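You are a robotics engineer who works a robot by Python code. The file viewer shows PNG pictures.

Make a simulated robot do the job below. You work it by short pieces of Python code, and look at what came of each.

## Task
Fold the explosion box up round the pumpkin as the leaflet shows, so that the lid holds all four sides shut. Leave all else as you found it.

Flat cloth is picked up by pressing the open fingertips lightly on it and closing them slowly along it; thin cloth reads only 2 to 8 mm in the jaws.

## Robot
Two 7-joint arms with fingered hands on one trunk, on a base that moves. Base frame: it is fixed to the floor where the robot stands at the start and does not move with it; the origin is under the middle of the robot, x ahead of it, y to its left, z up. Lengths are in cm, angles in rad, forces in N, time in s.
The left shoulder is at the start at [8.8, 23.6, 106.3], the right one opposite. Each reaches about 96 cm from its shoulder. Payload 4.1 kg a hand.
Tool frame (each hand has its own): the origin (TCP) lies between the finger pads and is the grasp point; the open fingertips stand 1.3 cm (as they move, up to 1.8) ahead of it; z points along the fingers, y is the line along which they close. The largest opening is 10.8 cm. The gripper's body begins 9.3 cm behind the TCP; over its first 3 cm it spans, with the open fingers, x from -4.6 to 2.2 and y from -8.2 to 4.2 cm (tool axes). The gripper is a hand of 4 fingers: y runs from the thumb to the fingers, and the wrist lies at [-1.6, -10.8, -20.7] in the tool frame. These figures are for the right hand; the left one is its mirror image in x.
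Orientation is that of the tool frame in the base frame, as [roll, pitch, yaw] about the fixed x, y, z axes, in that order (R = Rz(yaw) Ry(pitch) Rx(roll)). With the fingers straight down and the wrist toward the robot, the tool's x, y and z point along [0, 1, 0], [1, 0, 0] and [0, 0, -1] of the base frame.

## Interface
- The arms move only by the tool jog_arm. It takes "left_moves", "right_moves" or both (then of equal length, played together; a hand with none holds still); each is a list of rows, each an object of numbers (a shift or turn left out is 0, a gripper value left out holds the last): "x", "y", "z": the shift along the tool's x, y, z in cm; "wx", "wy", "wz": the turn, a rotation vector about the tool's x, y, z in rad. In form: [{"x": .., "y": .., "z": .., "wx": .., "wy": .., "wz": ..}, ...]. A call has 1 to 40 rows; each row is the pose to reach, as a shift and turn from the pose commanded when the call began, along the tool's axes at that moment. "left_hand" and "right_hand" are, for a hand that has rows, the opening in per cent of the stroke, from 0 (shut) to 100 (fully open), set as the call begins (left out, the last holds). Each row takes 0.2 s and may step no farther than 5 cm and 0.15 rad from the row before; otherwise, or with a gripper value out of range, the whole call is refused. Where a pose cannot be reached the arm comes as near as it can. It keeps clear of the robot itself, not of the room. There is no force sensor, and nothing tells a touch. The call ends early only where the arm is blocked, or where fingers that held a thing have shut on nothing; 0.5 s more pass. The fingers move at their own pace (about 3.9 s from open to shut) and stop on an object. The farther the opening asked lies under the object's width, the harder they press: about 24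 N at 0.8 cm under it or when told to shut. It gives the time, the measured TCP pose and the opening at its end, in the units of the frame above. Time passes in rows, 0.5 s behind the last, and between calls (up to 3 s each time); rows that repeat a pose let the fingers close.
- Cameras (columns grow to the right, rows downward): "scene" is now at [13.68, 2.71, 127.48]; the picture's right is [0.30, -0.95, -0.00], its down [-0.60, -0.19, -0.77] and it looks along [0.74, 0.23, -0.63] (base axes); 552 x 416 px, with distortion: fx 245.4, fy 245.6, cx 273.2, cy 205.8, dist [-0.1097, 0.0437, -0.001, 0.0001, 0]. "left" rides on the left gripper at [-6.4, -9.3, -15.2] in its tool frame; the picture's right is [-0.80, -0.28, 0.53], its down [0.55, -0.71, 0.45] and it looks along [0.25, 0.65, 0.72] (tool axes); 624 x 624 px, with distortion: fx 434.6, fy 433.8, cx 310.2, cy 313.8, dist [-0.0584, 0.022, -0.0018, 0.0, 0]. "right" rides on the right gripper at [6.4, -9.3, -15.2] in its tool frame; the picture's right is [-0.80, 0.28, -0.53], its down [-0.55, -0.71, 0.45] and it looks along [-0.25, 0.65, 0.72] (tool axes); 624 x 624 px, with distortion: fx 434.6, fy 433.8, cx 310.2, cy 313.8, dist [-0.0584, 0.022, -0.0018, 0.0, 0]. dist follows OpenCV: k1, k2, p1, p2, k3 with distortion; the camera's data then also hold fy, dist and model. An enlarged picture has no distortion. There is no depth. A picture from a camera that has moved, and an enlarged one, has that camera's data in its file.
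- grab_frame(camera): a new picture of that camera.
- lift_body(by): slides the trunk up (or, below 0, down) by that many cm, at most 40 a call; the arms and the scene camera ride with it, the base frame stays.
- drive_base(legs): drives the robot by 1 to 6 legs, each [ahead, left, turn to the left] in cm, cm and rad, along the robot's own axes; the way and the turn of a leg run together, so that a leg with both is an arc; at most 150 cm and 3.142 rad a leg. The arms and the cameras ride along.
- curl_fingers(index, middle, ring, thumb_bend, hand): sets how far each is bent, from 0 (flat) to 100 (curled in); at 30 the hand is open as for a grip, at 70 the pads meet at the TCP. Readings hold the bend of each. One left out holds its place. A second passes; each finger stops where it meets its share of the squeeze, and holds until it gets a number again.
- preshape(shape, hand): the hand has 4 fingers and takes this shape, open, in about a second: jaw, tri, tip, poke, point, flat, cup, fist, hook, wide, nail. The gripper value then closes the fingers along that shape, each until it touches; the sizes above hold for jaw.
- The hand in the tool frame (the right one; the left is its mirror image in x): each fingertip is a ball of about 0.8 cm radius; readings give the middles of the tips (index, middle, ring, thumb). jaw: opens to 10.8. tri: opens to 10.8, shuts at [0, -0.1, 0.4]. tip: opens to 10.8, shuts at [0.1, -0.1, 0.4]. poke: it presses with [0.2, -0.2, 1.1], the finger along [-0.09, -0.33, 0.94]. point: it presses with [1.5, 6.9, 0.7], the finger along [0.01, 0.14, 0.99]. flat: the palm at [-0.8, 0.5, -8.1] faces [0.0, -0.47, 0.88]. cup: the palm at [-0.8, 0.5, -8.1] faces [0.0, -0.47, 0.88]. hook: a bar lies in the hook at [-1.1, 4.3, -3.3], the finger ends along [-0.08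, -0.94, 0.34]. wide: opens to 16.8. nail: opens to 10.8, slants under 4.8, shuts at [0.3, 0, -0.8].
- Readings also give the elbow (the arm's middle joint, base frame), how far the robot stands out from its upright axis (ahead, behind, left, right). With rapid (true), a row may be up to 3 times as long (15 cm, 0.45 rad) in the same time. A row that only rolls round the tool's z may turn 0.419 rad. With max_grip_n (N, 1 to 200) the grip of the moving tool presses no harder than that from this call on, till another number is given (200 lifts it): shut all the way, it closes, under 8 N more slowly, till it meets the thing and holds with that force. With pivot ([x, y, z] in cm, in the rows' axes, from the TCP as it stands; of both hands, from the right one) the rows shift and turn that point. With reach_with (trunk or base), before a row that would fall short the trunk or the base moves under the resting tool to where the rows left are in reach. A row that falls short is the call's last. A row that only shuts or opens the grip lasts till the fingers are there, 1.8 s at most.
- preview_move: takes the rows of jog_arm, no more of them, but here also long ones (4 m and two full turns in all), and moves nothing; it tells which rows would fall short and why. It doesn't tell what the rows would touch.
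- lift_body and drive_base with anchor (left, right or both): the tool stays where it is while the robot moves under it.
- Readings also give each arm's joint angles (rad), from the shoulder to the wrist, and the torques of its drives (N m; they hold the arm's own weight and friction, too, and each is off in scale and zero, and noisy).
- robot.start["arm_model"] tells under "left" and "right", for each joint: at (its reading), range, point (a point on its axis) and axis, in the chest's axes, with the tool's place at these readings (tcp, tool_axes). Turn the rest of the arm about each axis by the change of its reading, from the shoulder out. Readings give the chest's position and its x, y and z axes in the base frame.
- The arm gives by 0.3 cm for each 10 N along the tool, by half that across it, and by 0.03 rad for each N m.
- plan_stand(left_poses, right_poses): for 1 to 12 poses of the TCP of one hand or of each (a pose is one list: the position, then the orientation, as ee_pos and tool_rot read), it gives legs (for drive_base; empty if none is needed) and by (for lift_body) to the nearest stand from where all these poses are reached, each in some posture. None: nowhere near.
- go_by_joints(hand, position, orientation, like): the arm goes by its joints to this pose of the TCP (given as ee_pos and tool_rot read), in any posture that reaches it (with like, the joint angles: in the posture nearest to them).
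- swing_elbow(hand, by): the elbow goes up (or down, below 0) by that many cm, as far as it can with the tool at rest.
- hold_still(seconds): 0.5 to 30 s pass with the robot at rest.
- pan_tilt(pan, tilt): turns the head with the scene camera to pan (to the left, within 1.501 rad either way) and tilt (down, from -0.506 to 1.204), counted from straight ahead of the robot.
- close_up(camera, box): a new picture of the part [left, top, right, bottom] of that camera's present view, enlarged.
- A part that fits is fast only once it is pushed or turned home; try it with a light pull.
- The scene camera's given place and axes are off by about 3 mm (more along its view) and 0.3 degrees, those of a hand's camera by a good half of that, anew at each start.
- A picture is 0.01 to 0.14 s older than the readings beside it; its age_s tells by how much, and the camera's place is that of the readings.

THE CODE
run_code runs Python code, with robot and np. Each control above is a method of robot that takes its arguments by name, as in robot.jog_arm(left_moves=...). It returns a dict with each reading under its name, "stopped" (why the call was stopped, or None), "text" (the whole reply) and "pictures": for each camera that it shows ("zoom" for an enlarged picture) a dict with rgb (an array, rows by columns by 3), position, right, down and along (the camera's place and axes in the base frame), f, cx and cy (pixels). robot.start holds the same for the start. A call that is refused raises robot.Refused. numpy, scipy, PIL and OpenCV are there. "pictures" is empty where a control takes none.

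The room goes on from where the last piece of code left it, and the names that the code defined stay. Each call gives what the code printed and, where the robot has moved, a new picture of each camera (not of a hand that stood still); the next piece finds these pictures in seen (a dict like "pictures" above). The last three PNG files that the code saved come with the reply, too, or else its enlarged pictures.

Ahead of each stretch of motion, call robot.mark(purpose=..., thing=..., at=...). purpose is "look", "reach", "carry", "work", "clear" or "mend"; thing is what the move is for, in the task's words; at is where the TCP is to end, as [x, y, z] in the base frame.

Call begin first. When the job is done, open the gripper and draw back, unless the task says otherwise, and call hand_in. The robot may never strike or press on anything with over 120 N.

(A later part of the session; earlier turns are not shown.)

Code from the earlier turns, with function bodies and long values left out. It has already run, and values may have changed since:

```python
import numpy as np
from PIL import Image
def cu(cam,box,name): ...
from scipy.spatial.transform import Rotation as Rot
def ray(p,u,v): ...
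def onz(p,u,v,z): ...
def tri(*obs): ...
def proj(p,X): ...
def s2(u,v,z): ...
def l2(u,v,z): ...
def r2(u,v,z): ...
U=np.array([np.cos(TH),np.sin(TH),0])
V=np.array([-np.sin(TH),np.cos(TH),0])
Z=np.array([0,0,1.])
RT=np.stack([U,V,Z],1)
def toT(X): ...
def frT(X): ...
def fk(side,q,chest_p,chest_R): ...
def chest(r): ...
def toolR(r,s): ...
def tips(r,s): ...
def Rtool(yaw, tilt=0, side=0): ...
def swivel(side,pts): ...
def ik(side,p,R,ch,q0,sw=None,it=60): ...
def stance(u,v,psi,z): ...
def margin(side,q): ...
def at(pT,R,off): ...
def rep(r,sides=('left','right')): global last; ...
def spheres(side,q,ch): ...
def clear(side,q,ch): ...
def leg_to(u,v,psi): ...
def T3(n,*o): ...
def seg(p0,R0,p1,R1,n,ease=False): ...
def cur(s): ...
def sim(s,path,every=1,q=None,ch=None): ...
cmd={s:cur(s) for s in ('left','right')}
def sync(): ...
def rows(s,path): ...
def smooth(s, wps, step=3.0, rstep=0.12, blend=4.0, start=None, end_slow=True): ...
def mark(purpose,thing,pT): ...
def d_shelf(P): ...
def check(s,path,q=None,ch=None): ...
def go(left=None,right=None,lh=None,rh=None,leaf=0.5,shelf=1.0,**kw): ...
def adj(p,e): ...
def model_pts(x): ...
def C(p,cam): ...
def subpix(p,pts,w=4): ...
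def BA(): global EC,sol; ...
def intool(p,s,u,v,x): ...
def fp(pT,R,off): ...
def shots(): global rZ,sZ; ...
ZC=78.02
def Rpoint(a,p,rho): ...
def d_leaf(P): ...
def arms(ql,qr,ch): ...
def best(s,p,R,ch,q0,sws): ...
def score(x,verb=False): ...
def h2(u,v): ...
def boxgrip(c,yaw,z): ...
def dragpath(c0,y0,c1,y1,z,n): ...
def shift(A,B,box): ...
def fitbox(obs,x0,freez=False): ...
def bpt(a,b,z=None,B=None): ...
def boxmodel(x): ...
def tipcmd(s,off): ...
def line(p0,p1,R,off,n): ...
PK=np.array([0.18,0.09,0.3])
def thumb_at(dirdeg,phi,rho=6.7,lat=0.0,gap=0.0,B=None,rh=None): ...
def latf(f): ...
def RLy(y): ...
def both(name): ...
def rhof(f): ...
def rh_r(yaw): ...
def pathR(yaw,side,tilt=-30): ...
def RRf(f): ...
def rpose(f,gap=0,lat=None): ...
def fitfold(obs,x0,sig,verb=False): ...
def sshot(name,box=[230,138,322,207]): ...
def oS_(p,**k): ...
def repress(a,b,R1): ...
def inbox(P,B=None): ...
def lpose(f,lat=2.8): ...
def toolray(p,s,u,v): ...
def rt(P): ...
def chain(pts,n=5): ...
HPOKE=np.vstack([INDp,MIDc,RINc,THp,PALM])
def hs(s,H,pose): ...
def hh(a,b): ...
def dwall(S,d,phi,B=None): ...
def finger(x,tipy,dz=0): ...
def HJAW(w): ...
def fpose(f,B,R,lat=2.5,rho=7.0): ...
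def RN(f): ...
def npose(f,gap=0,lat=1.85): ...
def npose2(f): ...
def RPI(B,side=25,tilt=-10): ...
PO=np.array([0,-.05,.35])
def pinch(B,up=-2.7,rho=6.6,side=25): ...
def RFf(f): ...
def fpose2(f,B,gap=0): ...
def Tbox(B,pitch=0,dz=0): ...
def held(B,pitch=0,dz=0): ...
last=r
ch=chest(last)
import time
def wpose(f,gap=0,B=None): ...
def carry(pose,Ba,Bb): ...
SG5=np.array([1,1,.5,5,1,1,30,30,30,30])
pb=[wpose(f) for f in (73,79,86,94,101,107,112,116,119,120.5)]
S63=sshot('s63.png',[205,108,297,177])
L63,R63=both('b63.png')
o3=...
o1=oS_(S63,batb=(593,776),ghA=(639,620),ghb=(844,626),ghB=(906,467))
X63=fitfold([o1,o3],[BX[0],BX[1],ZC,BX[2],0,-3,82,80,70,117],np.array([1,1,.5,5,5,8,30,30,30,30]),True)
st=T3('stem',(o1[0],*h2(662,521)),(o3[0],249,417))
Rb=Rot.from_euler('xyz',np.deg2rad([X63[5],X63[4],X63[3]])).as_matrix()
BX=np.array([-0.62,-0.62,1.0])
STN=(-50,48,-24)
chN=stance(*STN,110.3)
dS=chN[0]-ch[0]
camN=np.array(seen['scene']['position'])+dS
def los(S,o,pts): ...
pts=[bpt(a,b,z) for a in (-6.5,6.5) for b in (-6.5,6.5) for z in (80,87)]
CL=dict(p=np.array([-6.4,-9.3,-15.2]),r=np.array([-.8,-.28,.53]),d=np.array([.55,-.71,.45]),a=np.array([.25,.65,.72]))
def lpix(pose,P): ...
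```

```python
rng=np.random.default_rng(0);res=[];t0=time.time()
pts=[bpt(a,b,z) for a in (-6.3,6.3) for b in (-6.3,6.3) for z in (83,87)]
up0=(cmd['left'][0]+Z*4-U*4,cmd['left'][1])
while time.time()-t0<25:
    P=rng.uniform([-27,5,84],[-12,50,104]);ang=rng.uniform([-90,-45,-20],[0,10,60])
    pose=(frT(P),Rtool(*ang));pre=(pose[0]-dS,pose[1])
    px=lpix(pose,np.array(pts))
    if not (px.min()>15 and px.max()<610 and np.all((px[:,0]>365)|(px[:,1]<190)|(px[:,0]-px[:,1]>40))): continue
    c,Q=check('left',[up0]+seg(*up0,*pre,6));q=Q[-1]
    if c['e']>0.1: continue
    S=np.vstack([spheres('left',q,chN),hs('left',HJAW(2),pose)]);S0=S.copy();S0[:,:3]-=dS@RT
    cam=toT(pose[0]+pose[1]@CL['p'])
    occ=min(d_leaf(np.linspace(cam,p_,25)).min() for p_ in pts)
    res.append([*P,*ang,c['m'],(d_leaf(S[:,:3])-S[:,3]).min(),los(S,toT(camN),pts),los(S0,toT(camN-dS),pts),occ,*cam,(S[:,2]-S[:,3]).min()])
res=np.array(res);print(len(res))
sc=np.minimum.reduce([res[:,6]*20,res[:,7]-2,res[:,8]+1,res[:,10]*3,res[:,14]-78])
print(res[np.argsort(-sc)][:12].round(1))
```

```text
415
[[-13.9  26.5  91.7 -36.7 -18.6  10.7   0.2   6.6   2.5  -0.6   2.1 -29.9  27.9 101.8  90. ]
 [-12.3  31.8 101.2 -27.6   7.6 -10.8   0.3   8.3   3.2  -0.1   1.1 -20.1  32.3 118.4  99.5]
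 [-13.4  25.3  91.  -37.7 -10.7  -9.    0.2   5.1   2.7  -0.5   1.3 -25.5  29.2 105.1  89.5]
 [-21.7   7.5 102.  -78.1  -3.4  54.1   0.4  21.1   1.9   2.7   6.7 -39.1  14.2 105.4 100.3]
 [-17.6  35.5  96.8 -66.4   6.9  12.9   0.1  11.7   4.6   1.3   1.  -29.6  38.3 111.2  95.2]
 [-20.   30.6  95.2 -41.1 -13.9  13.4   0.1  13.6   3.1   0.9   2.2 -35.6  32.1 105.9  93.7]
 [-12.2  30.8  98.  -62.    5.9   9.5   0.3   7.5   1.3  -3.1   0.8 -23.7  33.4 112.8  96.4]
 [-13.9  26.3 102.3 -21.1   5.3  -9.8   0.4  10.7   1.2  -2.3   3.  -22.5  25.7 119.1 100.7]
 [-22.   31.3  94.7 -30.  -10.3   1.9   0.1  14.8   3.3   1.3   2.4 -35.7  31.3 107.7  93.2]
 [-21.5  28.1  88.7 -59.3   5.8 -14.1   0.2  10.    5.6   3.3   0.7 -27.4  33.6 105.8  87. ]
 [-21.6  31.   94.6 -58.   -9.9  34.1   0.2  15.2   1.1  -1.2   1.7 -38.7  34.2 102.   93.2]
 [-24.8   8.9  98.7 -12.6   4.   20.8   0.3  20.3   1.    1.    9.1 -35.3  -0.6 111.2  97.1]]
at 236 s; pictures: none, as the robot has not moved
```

```python
r=go(right=[wpose(f) for f in (118,112,104,96,90,87)])
p0,R0=cmd['left']
pl=[(p0,R0)]*2+[(p0-V*d,R0) for d in (0.3,1.0,1.6,1.9,1.6,1.0,0.55)]
LREST=(frT([-15,26.5,91.5])-dS,Rtool(-37,-17,8))
pl+=smooth('left',[(p0+Z*4.2-U*0.8+V*0.3,R0),(p0+Z*6.5-U*10+V*3,R0),LREST],step=2.6,blend=2.0,start=pl[-1])
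RSQ=Rtool(-4,0,0);HOV=fp(bpt(-0.3,0.9,ZC+12.5),RSQ,PO)
pr=[cmd['right']]*6+[wpose(f) for f in (83,77,72)]
pr+=smooth('right',[fp(bpt(-1.5,-8.2,ZC+10.5),Rtool(-46,27,-4),PK),HOV],step=1.6,rstep=0.085,blend=1.6,start=pr[-1])
c,QL=check('left',pl);c2,QR=check('right',pr);print(c,c2,len(pl),len(pr))
o=[]
for i in range(max(len(pl),len(pr))):
    a=min(i,len(pl)-1);b=min(i,len(pr)-1);SL=hs('left',HJAW(1.6),pl[a]);SR=hs('right',HPOKE,pr[b])
    o.append((dwall(SL,90,80),dwall(SL,180,69),dwall(SR,270,78),dwall(SR,0,81),hh(SL,SR),arms(QL[a],QR[b],ch),clear('right',QR[b],ch)[1]))
print(np.array(o).round(1))
c3,Q3=check('right',[fp(bpt(0,0.9,ZC+6.2),RSQ,PO)],q=QR[-1]);print(c3,Q3)
```

```text
check right {'e': 0.01, 'm': 0.66, 'leaf': 9.7, 'shelf': 7.2}
t 237.4 stopped None
right tcpT [-2.4  -6.41 84.88] y [ 0.48 -0.7  -0.53] z [-0.39  0.38 -0.84] w 0.02 elbT [-33.7  -8.5 116.9] q [1.635, 0.641, -1.901, 0.766, -1.143, 1.306, -2.288]
   right err [-0.01 -0.08 -0.14] rot [0.007, -0.002, 0.002] tips [[0.37, -0.18, 0.3], [-0.92, -0.37, -5.09], [-2.66, -0.86, -5.98], [0.56, -0.29, -4.53]] tq [35.64, 10.99, 5.23, -6.55, 0.78, -0.08, 0.04]
{'e': np.float64(0.01), 'm': np.float64(0.21), 'leaf': np.float64(2.2), 'shelf': np.float64(24.6)} {'e': np.float64(0.01), 'm': np.float64(0.49), 'leaf': np.float64(11.1), 'shelf': np.float64(2.1)} 25 25
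[[ 0.6  1.6 -0.8  4.7  4.8  8.1  7.2]
 [ 0.6  1.6 -0.8  4.7  4.8  8.1  7.2]
 [ 0.6  1.6 -0.8  4.7  4.5  7.8  7.2]
 [-0.1  1.5 -0.8  4.7  3.8  7.2  7.2]
 [-0.7  1.5 -0.8  4.7  3.3  6.7  7.2]
 [-0.7  1.5 -0.8  4.7  3.   6.4  7.2]
 [-0.7  1.5 -0.5  5.   3.7  7.1  7.1]
 [-0.1  1.5  0.2  5.5  4.9  8.2  7. ]
 [ 0.3  1.5  0.8  5.9  5.9  9.1  7. ]
 [ 0.4  1.9  0.8  6.   6.1  9.2  6.8]
 [ 0.8  2.6  0.9  6.2  6.7  9.   6.5]
 [ 2.1  2.6  1.6  6.8  7.6  9.6  6.2]
 [ 3.4  2.8  2.3  7.1  8.5 10.9  5.8]
 [ 5.1  4.3  2.4  6.9  9.3 11.5  5.3]
 [ 7.   5.9  2.3  6.5 10.3 12.   4.8]
 [ 8.7  7.6  2.5  6.3 11.4 12.5  4.4]
 [10.2  9.2  2.8  6.2 12.7 12.8  4. ]
 [11.9 10.9  3.4  6.  14.  13.1  3.7]
 [13.8 12.8  3.9  5.8 15.4 13.5  3.4]
 [15.7 14.7  4.6  5.9 16.8 13.8  3.1]
 [17.8 16.7  5.4  6.  17.9 14.2  2.8]
 [20.  18.7  6.1  6.3 19.1 14.8  2.6]
 [22.1 20.8  6.9  6.5 20.3 14.1  2.3]
 [23.4 22.1  7.4  6.5 20.9 13.1  2.2]
 [24.1 22.7  7.6  6.5 21.2 12.7  2.1]]
{'e': np.float64(0.0), 'm': np.float64(0.57), 'leaf': np.float64(9.8), 'shelf': np.float64(2.5)} [array([ 1.69,  0.83, -1.87,  1.38, -1.64,  0.58, -2.43])]
at 237 s; pictures: scene, right
```

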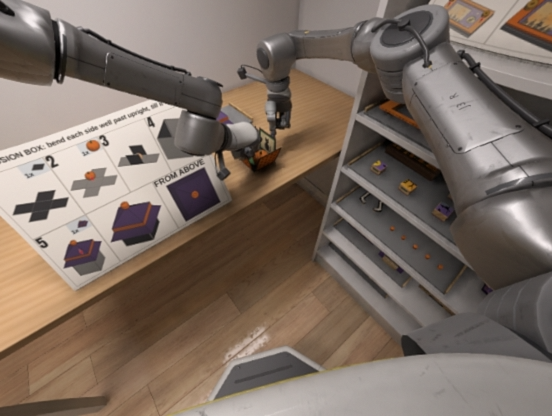

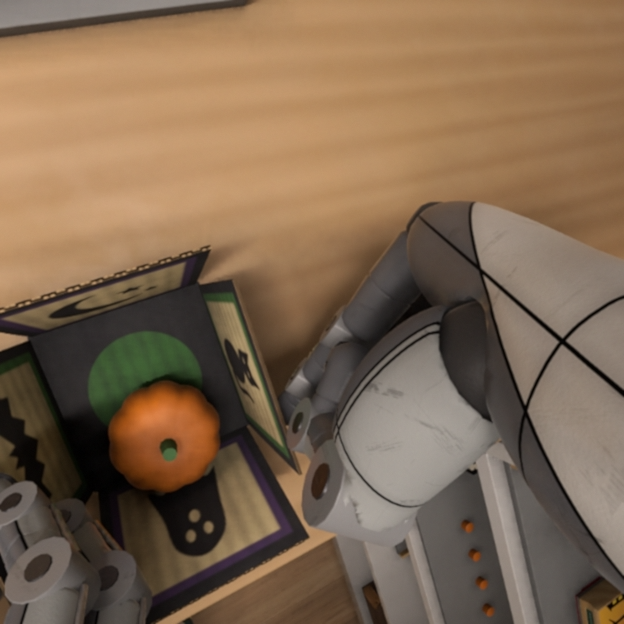

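```python
for ang in ((-4,2,-10),(-4,2,-15),(-6,3,-18)):
    RSQ=Rtool(*ang);HOV=fp(bpt(0,0.9,ZC+12.5),RSQ,PO)
    pr=[cmd['right']]*6+[wpose(f) for f in (83,77,72)]
    pr+=smooth('right',[fp(bpt(-1.5,-8.2,ZC+10.5),Rtool(-46,27,-7),PK),HOV],step=1.6,rstep=0.085,blend=1.6,start=pr[-1])
    c2,QR=check('right',pr);c3,Q3=check('right',[fp(bpt(0,0.3,ZC+6.2),RSQ,PO)],q=QR[-1]);print(ang,c2,c3)
```

```text
(-4, 2, -10) {'e': np.float64(0.02), 'm': np.float64(0.57), 'leaf': np.float64(8.8), 'shelf': np.float64(5.3)} {'e': np.float64(0.0), 'm': np.float64(0.61), 'leaf': np.float64(7.7), 'shelf': np.float64(5.5)}
(-4, 2, -15) {'e': np.float64(0.02), 'm': np.float64(0.61), 'leaf': np.float64(7.9), 'shelf': np.float64(6.4)} {'e': np.float64(0.0), 'm': np.float64(0.57), 'leaf': np.float64(6.7), 'shelf': np.float64(7.2)}
(-6, 3, -18) {'e': np.float64(0.02), 'm': np.float64(0.58), 'leaf': np.float64(7.0), 'shelf': np.float64(6.8)} {'e': np.float64(0.0), 'm': np.float64(0.54), 'leaf': np.float64(5.5), 'shelf': np.float64(8.7)}
at 237 s; pictures: none, as the robot has not moved
```

```python
RSQ=Rtool(0,1,-10);HOV=fp(bpt(-0.5,0.9,ZC+12.3),RSQ,PO)
pr=[cmd['right']]*6+[wpose(f) for f in (83,77,72)]
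pr+=smooth('right',[fp(bpt(-1.5,-8.2,ZC+10.5),Rtool(-46,27,-7),PK),HOV],step=1.6,rstep=0.09,blend=1.6,start=pr[-1])
mark('clear','left side of the explosion box',toT(LREST[0]))
r=go(left=pl,right=pr,lh=15,shelf=3.5)
if not r['stopped']:
    mark('reach','near and far sides of the explosion box',toT(fp(bpt(0,0.3,ZC+6.2),RSQ,PO)[0]))
    r=robot.preshape(shape='wide',hand='right');rep(r,('right',));print(r['right_fingertips'])
print(clear('right',np.array(last['right_joint angles']),chest(last)))
S64=sshot('s64.png',[205,108,297,177]);L64,R64=both('b64.png')
```

```text
check left {'e': 0.01, 'm': 0.21, 'leaf': 2.2, 'shelf': 24.6}
check right {'e': 0.02, 'm': 0.52, 'leaf': 9.4, 'shelf': 4.3}
t 244.1 stopped None
left tcpT [-27.34  18.18  91.68] y [ 0.74 -0.61  0.29] z [ 0.32 -0.07 -0.95] w 1.73 elbT [-15.3  37.7 126.2] q [1.951, 0.335, -1.539, 2.309, -2.208, 1.745, -1.016]
right tcpT [-1.24  0.22 90.65] y [ 1.   -0.01 -0.02] z [-0.02 -0.17 -0.98] w 0.02 elbT [-38.9 -11.2 126. ] q [1.845, 0.836, -1.909, 1.447, -1.663, 0.716, -2.477]
   left err [-0.12  0.07  0.18] rot [-0.003, 0.0, -0.0] tips [[-0.9, 1.49, 0.4], [1.02, 1.54, 0.35], [2.83, 1.58, 0.06], [-0.01, -1.58, 0.32]] tq [17.2, 8.68, 6.82, -1.62, -0.11, 0.75, -0.05]
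   right err [-0.16 -0.12 -0.01] rot [0.001, 0.002, 0.004] tips [[0.37, -0.18, 0.3], [-0.92, -0.37, -5.09], [-2.66, -0.86, -5.98], [0.56, -0.29, -4.53]] tq [29.9, 7.89, 7.95, -6.33, 0.48, -0.44, -0.02]
t 245.0 stopped None
right tcpT [-1.27  0.21 90.64] y [ 1.   -0.01 -0.02] z [-0.02 -0.17 -0.98] w 15.41 elbT [-38.9 -11.2 126. ] q [1.845, 0.836, -1.909, 1.447, -1.663, 0.716, -2.477]
[[0.68, 8.79, -1.62], [-1.0, 8.33, -1.54], [-2.71, 8.81, -1.96], [-0.98, -8.35, -1.0]]
(10.4, 4.2)
at 245 s; pictures: scene, right, left, s64.png, b64.png
```

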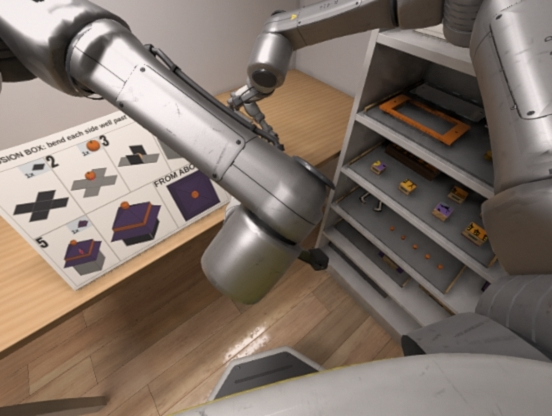

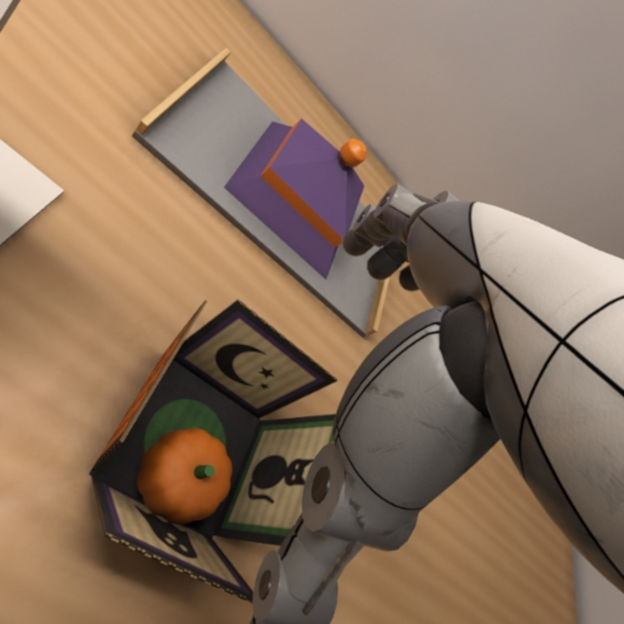

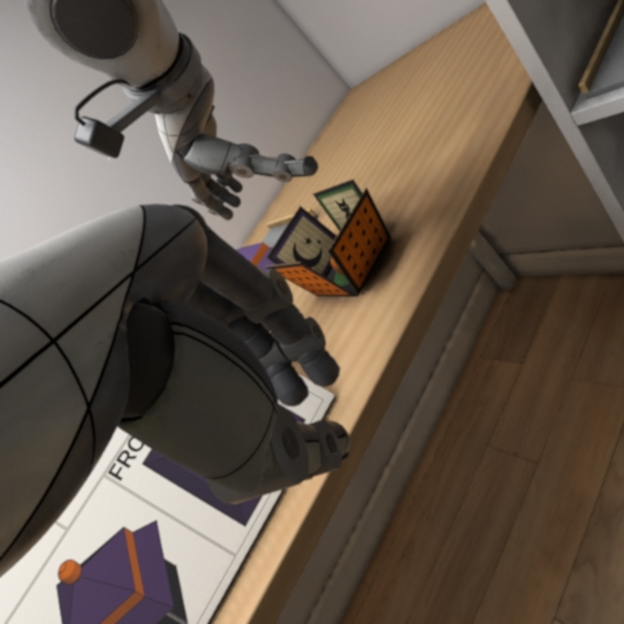

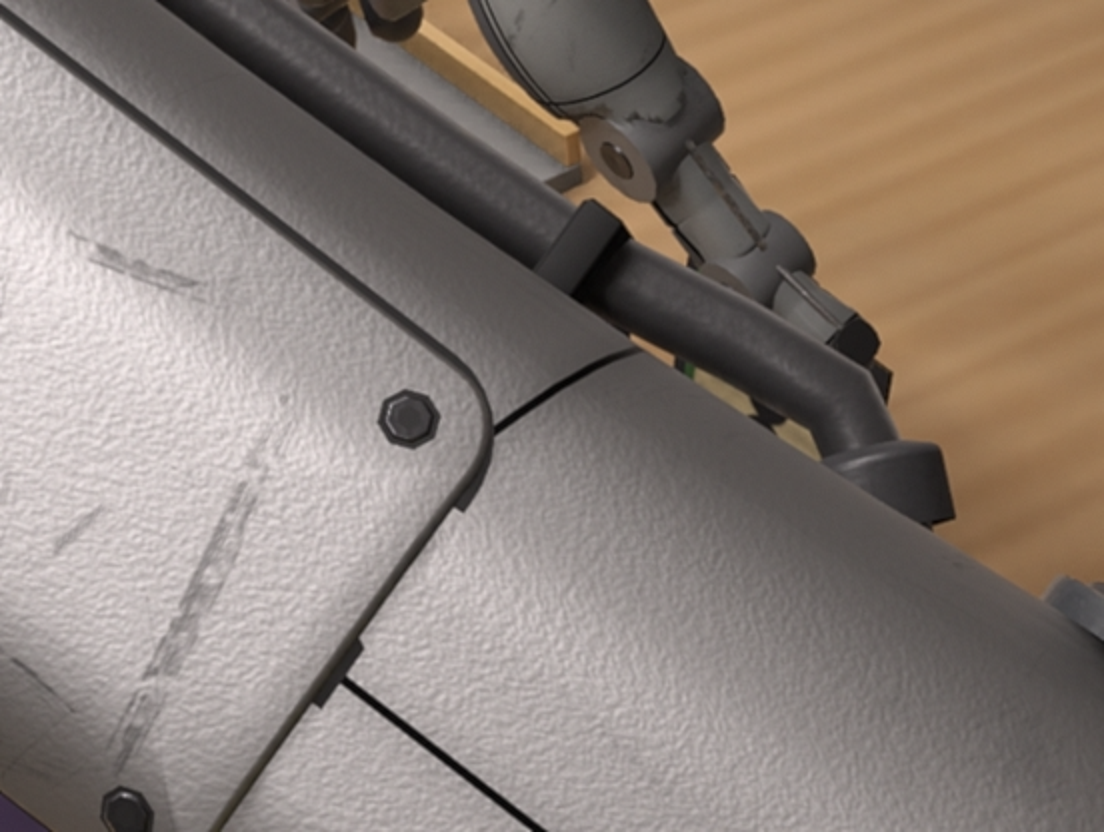

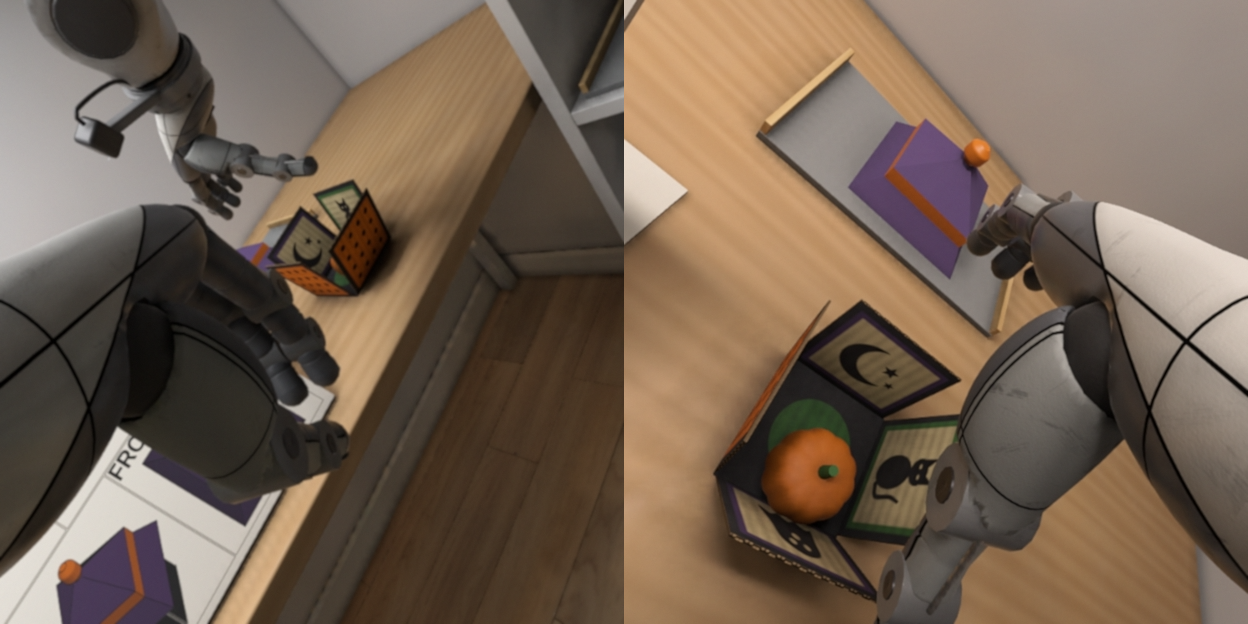

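```python
def shot(cam,box,name,k=2):
    p=cu(cam,box,name);h,w=p['rgb'].shape[:2];Image.fromarray(p['rgb']).resize((w*k,h*k),Image.BICUBIC).save(name);return p
def oZ(p,cam,**k): return (C(p,cam),{n:h2(*v) for n,v in k.items()})
ZL64=shot('left',[255,165,405,315],'zl64.png');ZR64=shot('right',[60,285,390,615],'zr64.png')
```

```text
at 245 s; pictures: zl64.png, zr64.png
```

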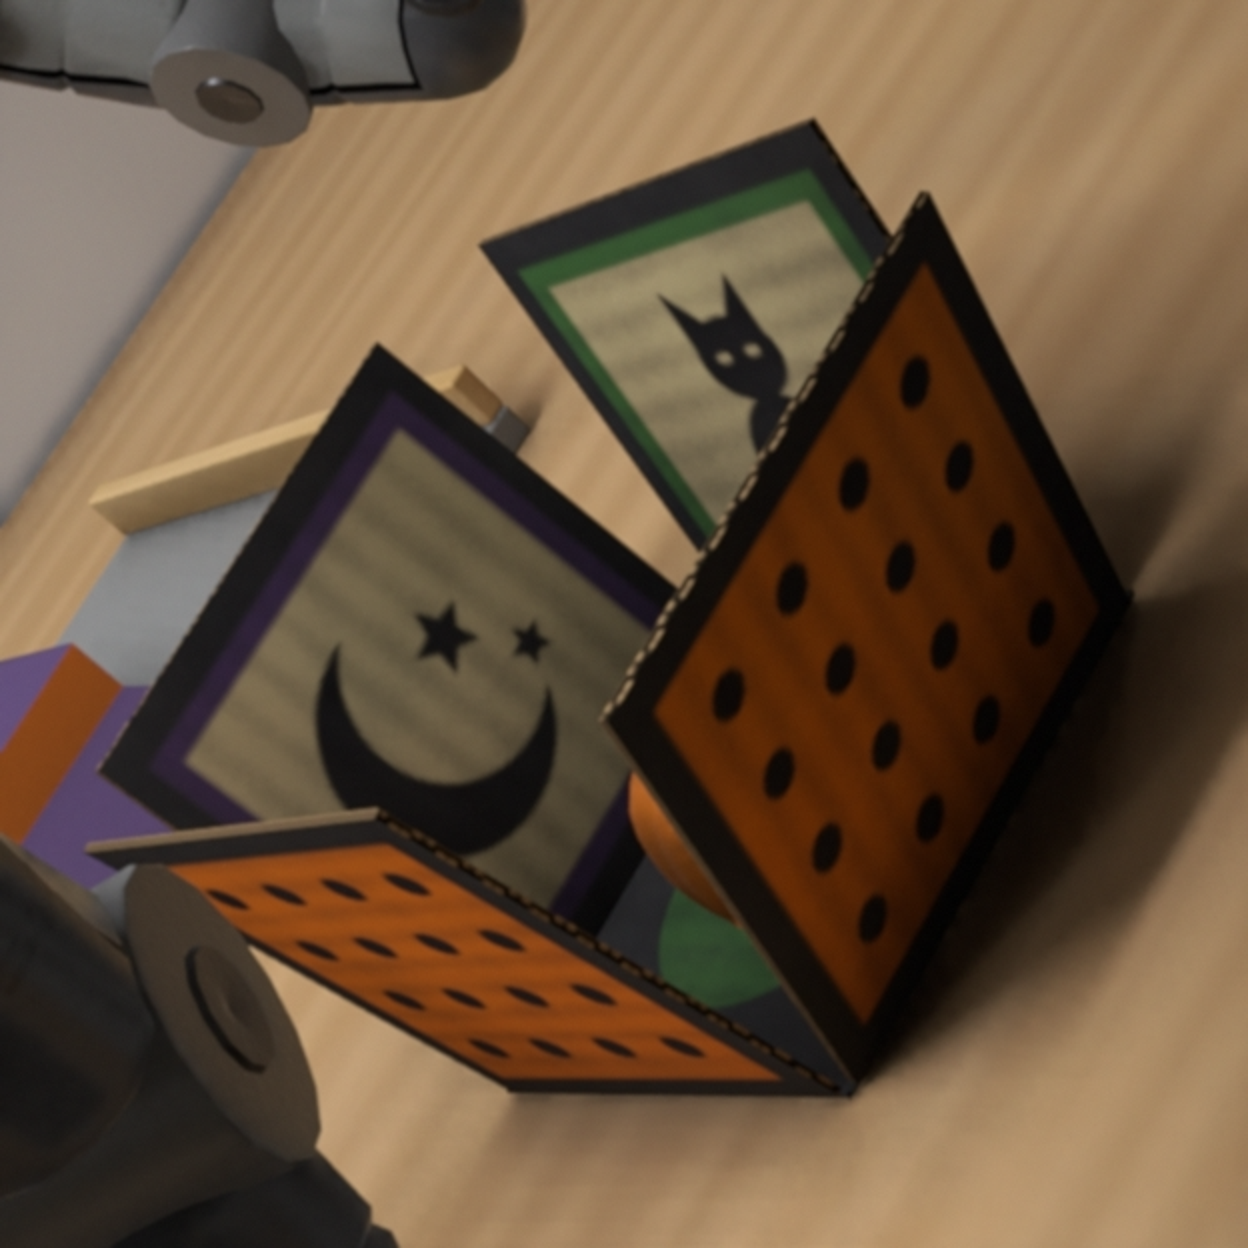

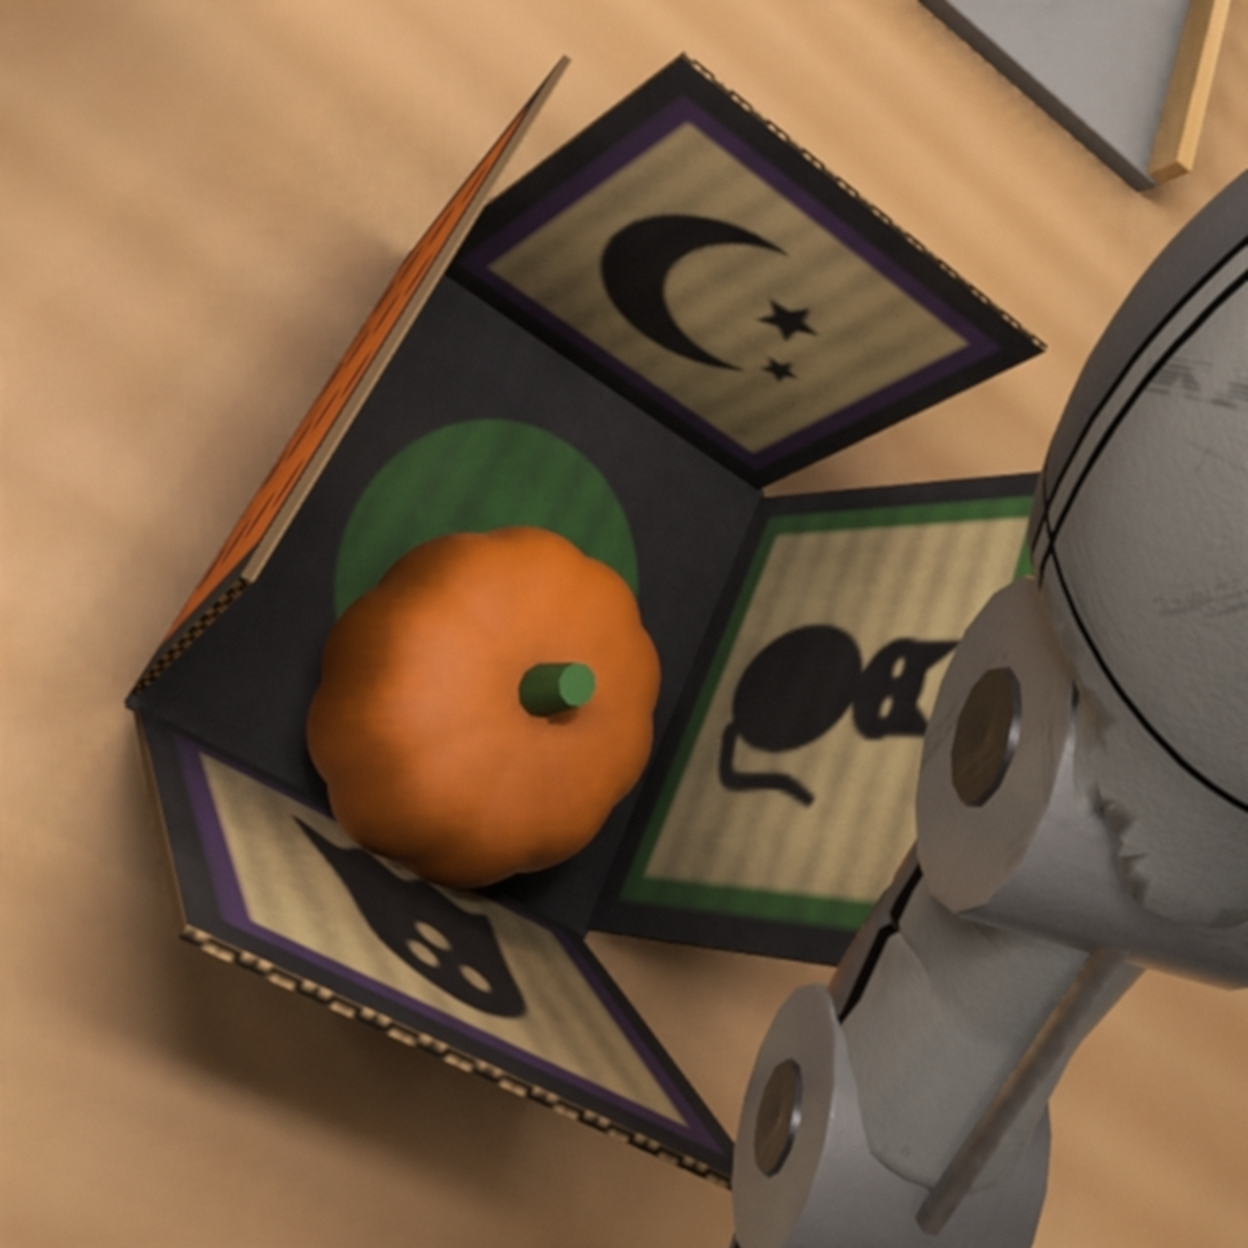

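```python
oL=oZ(ZL64,'left',catA=(813,120),catB=(480,245),moA=(377,344),moB=(99,770),batA=(88,849),batB=(378,813),ghA=(604,719),ghB=(925,193),ghb=(1131,597),batb=(848,1092),bata=(511,1089))
oR=oZ(ZR64,'right',batA=(567,58),batB=(249,577),moB=(684,54),moA=(1045,347),ghA=(184,932),batb=(131,697),catb=(764,496),cata=(587,932))
X64=fitfold([oL,oR],[BX[0],BX[1],ZC,BX[2],0,0,82,80,70,79],SG5,True)
fitfold([oL],X64,np.array([1,1,.3,5,.3,.3,30,30,30,30]));fitfold([oR],X64,np.array([1,1,.3,5,.3,.3,30,30,30,30]))
BX=X64[[0,1,3]]
print(inbox(toT(onz(oR[0],*h2(576,685),82.85))))
```

```text
fold [-0.64 -0.71 77.8   0.79 -0.04 -0.12 80.59 80.37 67.9  80.12] res cm 0.24
{'catA': [-0.07, -0.04], 'catB': [-0.06, -0.08], 'moA': [0.01, -0.17], 'moB': [0.02, -0.09], 'batA': [0.05, -0.14], 'batB': [0.08, -0.11], 'ghA': [0.1, -0.1], 'ghB': [0.09, -0.19], 'ghb': [0.05, -0.09], 'batb': [0.08, -0.12], 'bata': [0.17, -0.13]}
{'batA': [-0.1, -0.04], 'batB': [-0.11, -0.09], 'moB': [-0.11, -0.08], 'moA': [-0.12, -0.09], 'ghA': [-0.1, -0.18], 'batb': [-0.03, -0.15], 'catb': [-0.24, 0.0], 'cata': [-0.17, -0.19]}
fold [-0.5  -0.59 77.73  0.92 -0.06  0.02 81.42 80.3  68.13 78.74] res cm 0.09
fold [-0.74 -0.76 78.06  0.99 -0.02 -0.19 81.29 80.47 67.94 80.12] res cm 0.09
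[[-2.42 -0.07  4.83]]
at 245 s; pictures: none, as the robot has not moved
```

```python
RSQ=Rtool(0.9,0,-10)
HP=tipcmd('right',PO)
pr=line(HP,bpt(-0.7,0.25,ZC+5.5),RSQ,PO,7)
r=go(right=pr,shelf=3.5)
ZL65=shot('left',[215,125,425,335],'zl65.png',1);R65=robot.grab_frame(camera='right')['pictures']['right']
print(inbox(toT(tips(r,'right'))))
```

```text
check right {'e': 0.02, 'm': 0.52, 'leaf': 9.3, 'shelf': 4.2}
t 247.1 stopped None
right tcpT [-1.45 -0.4  83.84] y [ 1.    0.01 -0.  ] z [ 0.   -0.17 -0.99] w 16.76 elbT [-37.7 -11.4 122.7] q [1.759, 0.796, -1.953, 1.443, -1.808, 0.609, -2.365]
   right err [-0.16  0.   -0.02] rot [0.001, 0.006, 0.001] tips [[0.91, 9.09, -1.9], [-0.99, 9.22, -1.87], [-2.76, 9.25, -2.2], [-1.02, -9.02, -1.61]] tq [32.09, 8.75, 6.77, -5.32, 0.39, -0.31, 0.08]
[[ 8.28  1.54  7.53]
 [ 8.41 -0.34  7.82]
 [ 8.44 -2.03  8.45]
 [-9.83 -0.43  7.58]]
at 247 s; pictures: scene, right, zl65.png
```

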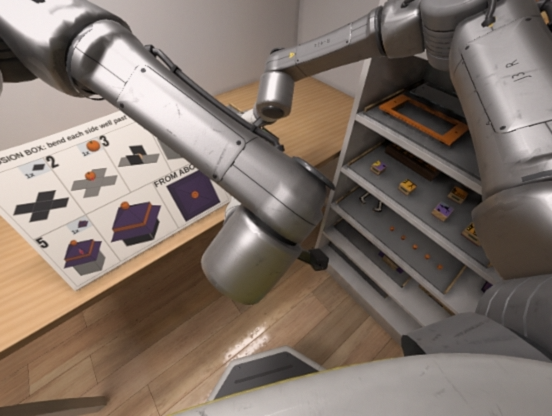

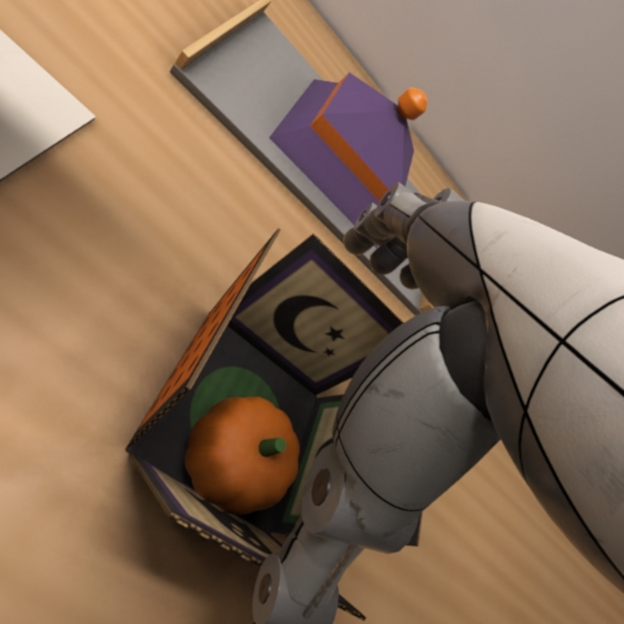

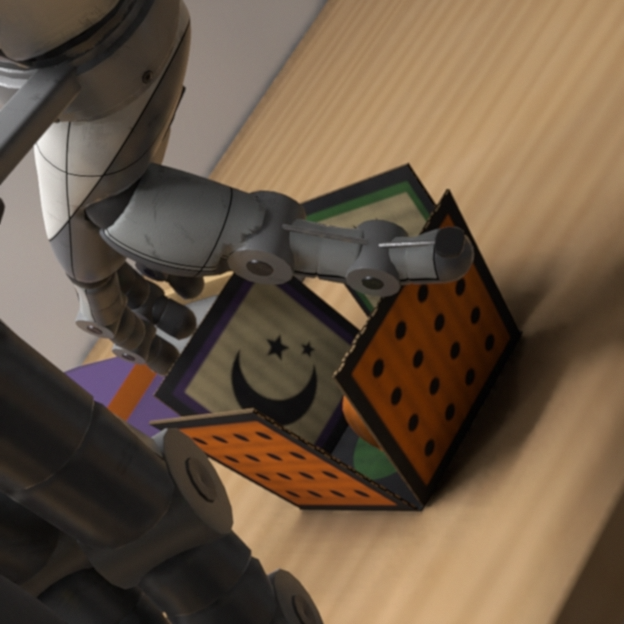

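```python
mark('work','near and far sides, to centre the pumpkin',toT(fp(bpt(0,0.25,ZC+5.6),RSQ,PO)[0]))
r=go(right=line(tipcmd('right',PO),bpt(-0.85,0.25,ZC+5.9),RSQ,PO,6),rh=78,shelf=3.5,max_grip_n=8)
ZL65=shot('left',[215,125,425,335],'zl65.png',1)
print(inbox(toT(tips(r,'right'))))
```

```text
check right {'e': 0.01, 'm': 0.61, 'leaf': 9.3, 'shelf': 4.2}
t 248.6 stopped stopped in row 3 (right hand): the held thing left the tool; the commanded pose is now the measured one
right tcpT [-1.43 -0.57 83.82] y [ 1.    0.02 -0.  ] z [ 0.   -0.17 -0.99] w 13.49 elbT [-37.7 -11.3 122.5] q [1.761, 0.799, -1.953, 1.447, -1.808, 0.609, -2.365]
   right err [ 0.01 -0.16 -0.44] rot [0.0, 0.003, -0.001] tips [[0.89, 7.47, -0.44], [-1.01, 7.49, -0.35], [-2.74, 7.4, -0.72], [-0.89, -7.39, -0.56]] tq [31.46, 9.32, 7.35, -5.54, 0.34, -0.43, -0.06]
t: 248.6
left_ee_pos: [49.27, 4.02, 91.68]
left_tool_rot: [2.842, -0.14, 1.95]
left_width: 1.73
left_shape: jaw
left_bend: [65.0, 64.0, 64.0, 64.0]
left_fingertips: [[-0.9, 1.49, 0.4], [1.02, 1.54, 0.35], [2.83, 1.58, 0.06], [-0.01, -1.58, 0.32]]
left_joint angles: [1.951, 0.333, -1.541, 2.307, -2.208, 1.745, -1.016]
left_joint torques: [17.14, 7.66, 6.67, -1.05, -0.19, 0.83, 0.0]
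left_elbow: [39.
[[ 6.67  1.12  6.08]
 [ 6.7  -0.76  6.31]
 [ 6.61 -2.41  6.97]
 [-8.18 -0.65  6.51]]
at 249 s; pictures: scene, right, zl65.png
```

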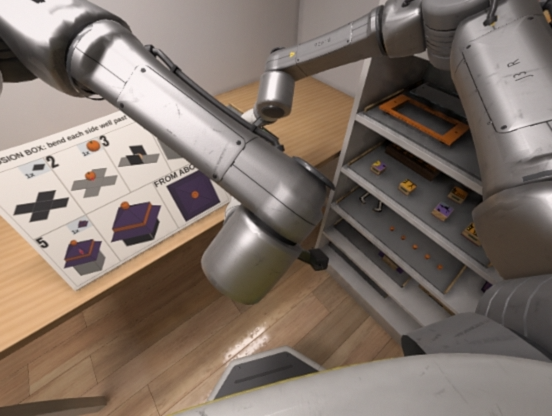

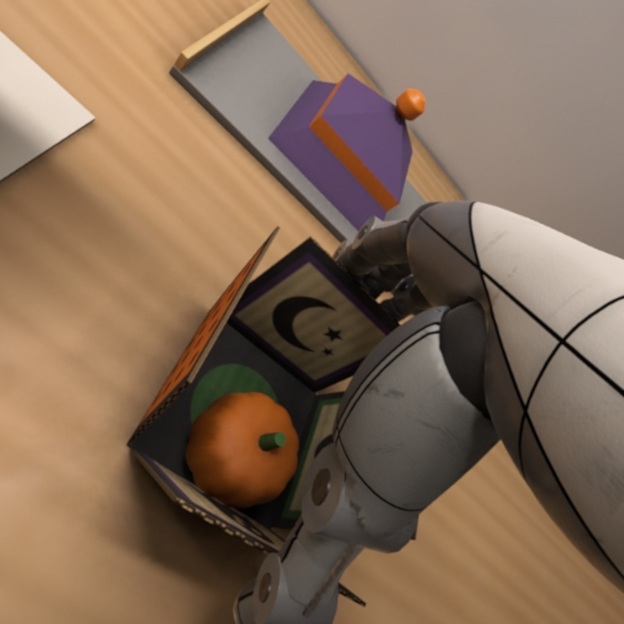

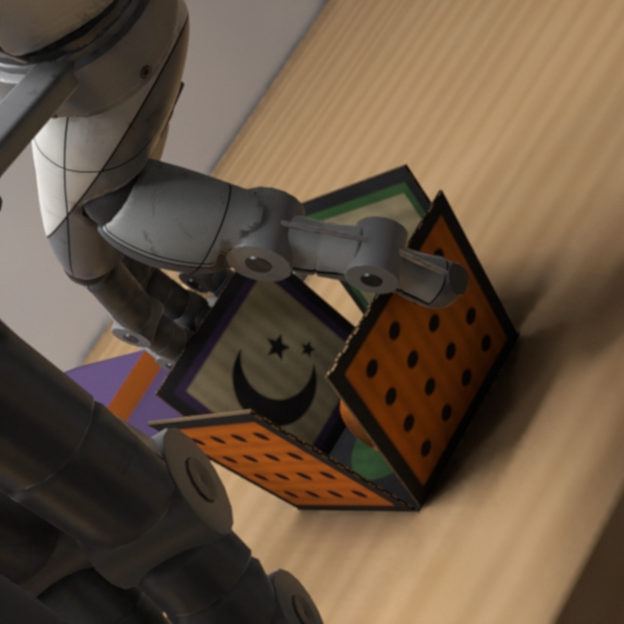

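```python
r=go(right=line(tipcmd('right',PO),bpt(0.0,0.25,ZC+6.5),RSQ,PO,6),rh=56,shelf=3.5)
ZL65=shot('left',[215,125,425,335],'zl65.png',1)
print(inbox(toT(tips(r,'right'))))
```

```text
check right {'e': 0.01, 'm': 0.57, 'leaf': 9.2, 'shelf': 4.2}
t 250.6 stopped None
right tcpT [-0.64 -0.29 84.92] y [ 1.    0.02 -0.  ] z [ 0.   -0.17 -0.99] w 9.31 elbT [-37.6 -11.  122.8] q [1.768, 0.792, -1.941, 1.419, -1.766, 0.621, -2.409]
   right err [-0.05  0.11  0.06] rot [0.0, 0.003, -0.001] tips [[0.87, 5.26, 0.52], [-0.98, 5.28, 0.41], [-2.67, 5.51, 0.05], [-0.58, -5.08, 0.37]] tq [31.9, 8.52, 7.12, -6.08, 0.44, -0.57, -0.04]
[[ 5.26  1.2   6.24]
 [ 5.28 -0.6   6.66]
 [ 5.52 -2.2   7.3 ]
 [-5.08 -0.23  6.64]]
at 251 s; pictures: scene, right, zl65.png
```

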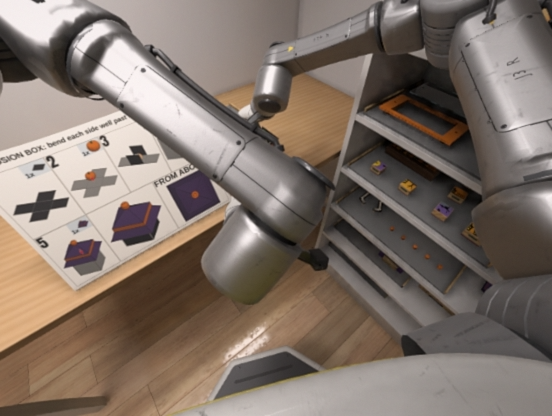

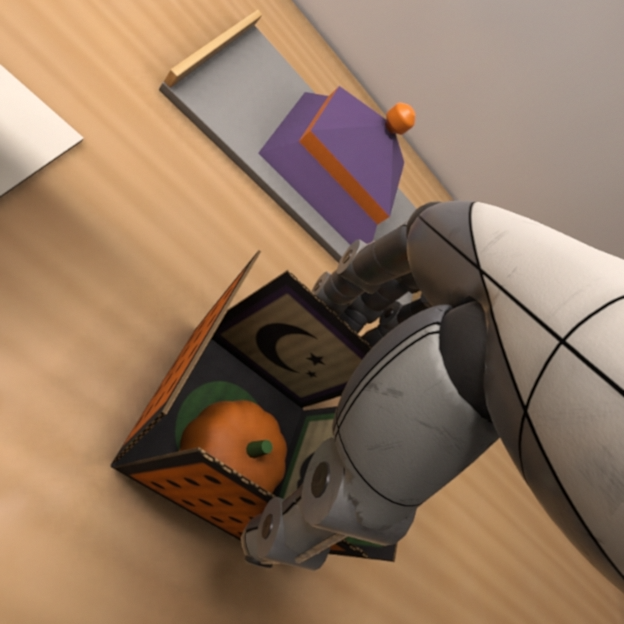

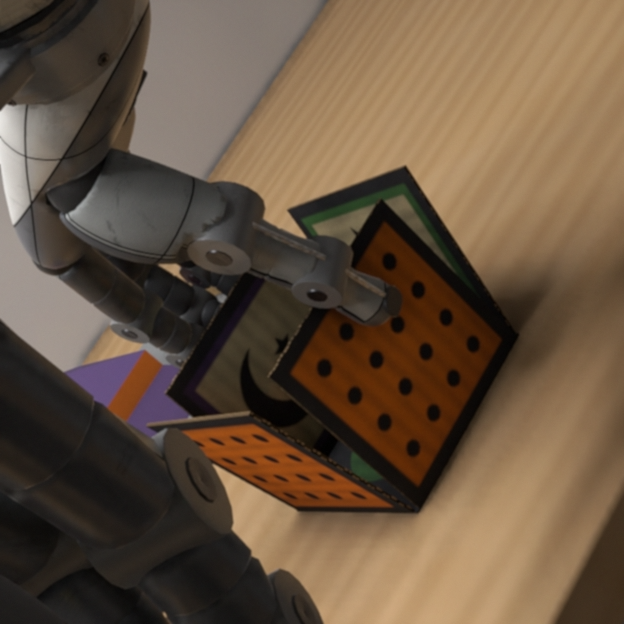

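```python
zs=6.5-0.75*np.linspace(0.08,1,13)**2
r=go(right=[fp(bpt(0.0,0.25,ZC+z),RSQ,PO) for z in zs],rh=13,shelf=3.5)
ZL65=shot('left',[215,125,425,335],'zl65.png',1)
print(inbox(toT(tips(r,'right'))))
```

```text
check right {'e': 0.01, 'm': 0.57, 'leaf': 8.9, 'shelf': 4.5}
t 256.0 stopped None
right tcpT [-0.65 -0.31 84.25] y [ 1.    0.02 -0.  ] z [ 0.   -0.17 -0.99] w 1.86 elbT [-37.  -11.1 122.7] q [1.758, 0.787, -1.943, 1.415, -1.78, 0.614, -2.398]
   right err [-0.06  0.08  0.14] rot [0.0, 0.003, -0.001] tips [[0.76, 1.52, 0.4], [-0.96, 1.44, 0.43], [-2.82, 1.14, -0.03], [-0.18, -1.78, 0.37]] tq [30.96, 9.03, 6.45, -5.61, 0.41, -0.26, -0.05]
[[ 1.51  1.08  5.7 ]
 [ 1.43 -0.62  5.97]
 [ 1.14 -2.38  6.74]
 [-1.79  0.15  5.9 ]]
at 256 s; pictures: scene, right, zl65.png
```

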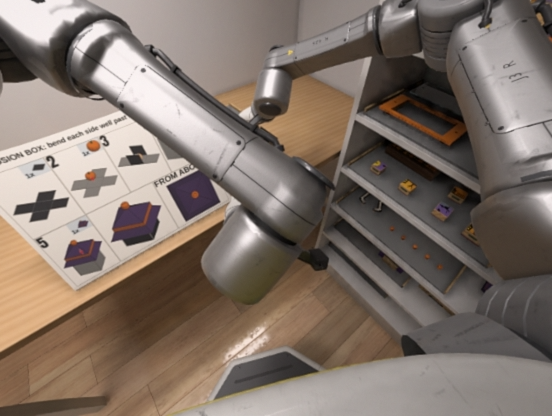

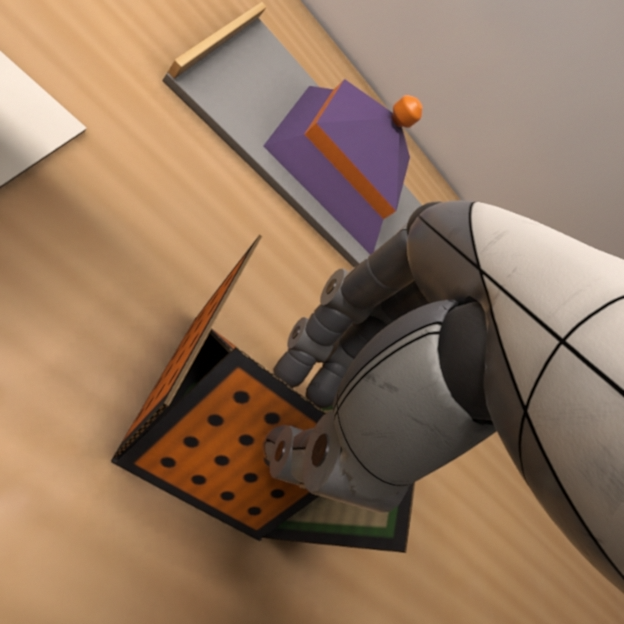

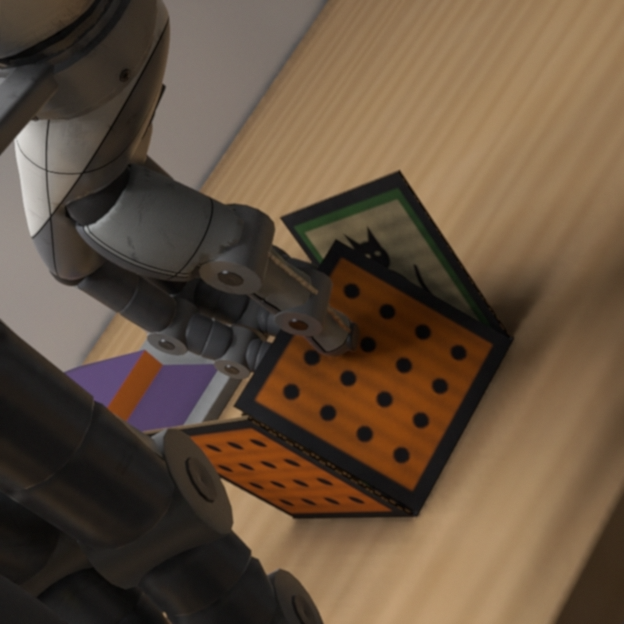

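```python
zs=list(5.75+0.95*np.linspace(0.05,1,17)**0.7)
mark('clear','explosion box',toT(fp(bpt(0,0.25,ZC+11),RSQ,PO)[0]))
r=go(right=[fp(bpt(0.0,0.25,ZC+z),RSQ,PO) for z in zs],rh=76,shelf=3.5)
print(inbox(toT(tips(r,'right'))))
if not r['stopped'] and r['right_width']>11.8:
    r=go(right=smooth('right',[fp(bpt(0,0.25,ZC+10),RSQ,PO),fp(bpt(0.3,0,ZC+12.5),Rtool(-3,0,-9),PO)],step=1.6,blend=1),shelf=3.5)
ZL66=shot('left',[255,165,405,315],'zl66.png');ZR66=shot('right',[50,290,384,624],'zr66.png')
```

```text
check right {'e': 0.01, 'm': 0.57, 'leaf': 8.9, 'shelf': 4.5}
t 259.6 stopped None
right tcpT [-0.5  -0.22 85.01] y [ 1.    0.02 -0.  ] z [ 0.   -0.17 -0.99] w 12.65 elbT [-37.7 -10.8 122.9] q [1.768, 0.792, -1.936, 1.415, -1.761, 0.625, -2.417]
   right err [ 0.09  0.17 -0.05] rot [0.0, 0.003, -0.001] tips [[0.93, 7.1, -0.19], [-0.99, 7.18, -0.17], [-2.8, 7.19, -0.53], [-0.76, -6.95, -0.31]] tq [31.23, 9.35, 6.56, -5.9, 0.45, -0.43, 0.05]
[[ 7.24  1.45  7.01]
 [ 7.33 -0.44  7.32]
 [ 7.34 -2.16  7.99]
 [-6.8  -0.23  7.43]]
check right {'e': 0.02, 'm': 0.51, 'leaf': 9.5, 'shelf': 4.2}
t 261.1 stopped None
right tcpT [-0.52 -0.46 91.24] y [ 1.   -0.05  0.  ] z [-0.01 -0.16 -0.99] w 12.65 elbT [-39.1 -11.3 126. ] q [1.841, 0.838, -1.901, 1.424, -1.669, 0.719, -2.442]
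   right err [-0.23  0.19  0.37] rot [-0.003, 0.001, -0.0] tips [[0.93, 7.1, -0.19], [-0.99, 7.18, -0.17], [-2.8, 7.19, -0.53], [-0.76, -6.95, -0.31]] tq [31.9, 8.68, 7.09, -7.12, 0.55, -0.48, -0.03]
at 261 s; pictures: scene, right, zl66.png, zr66.png
```

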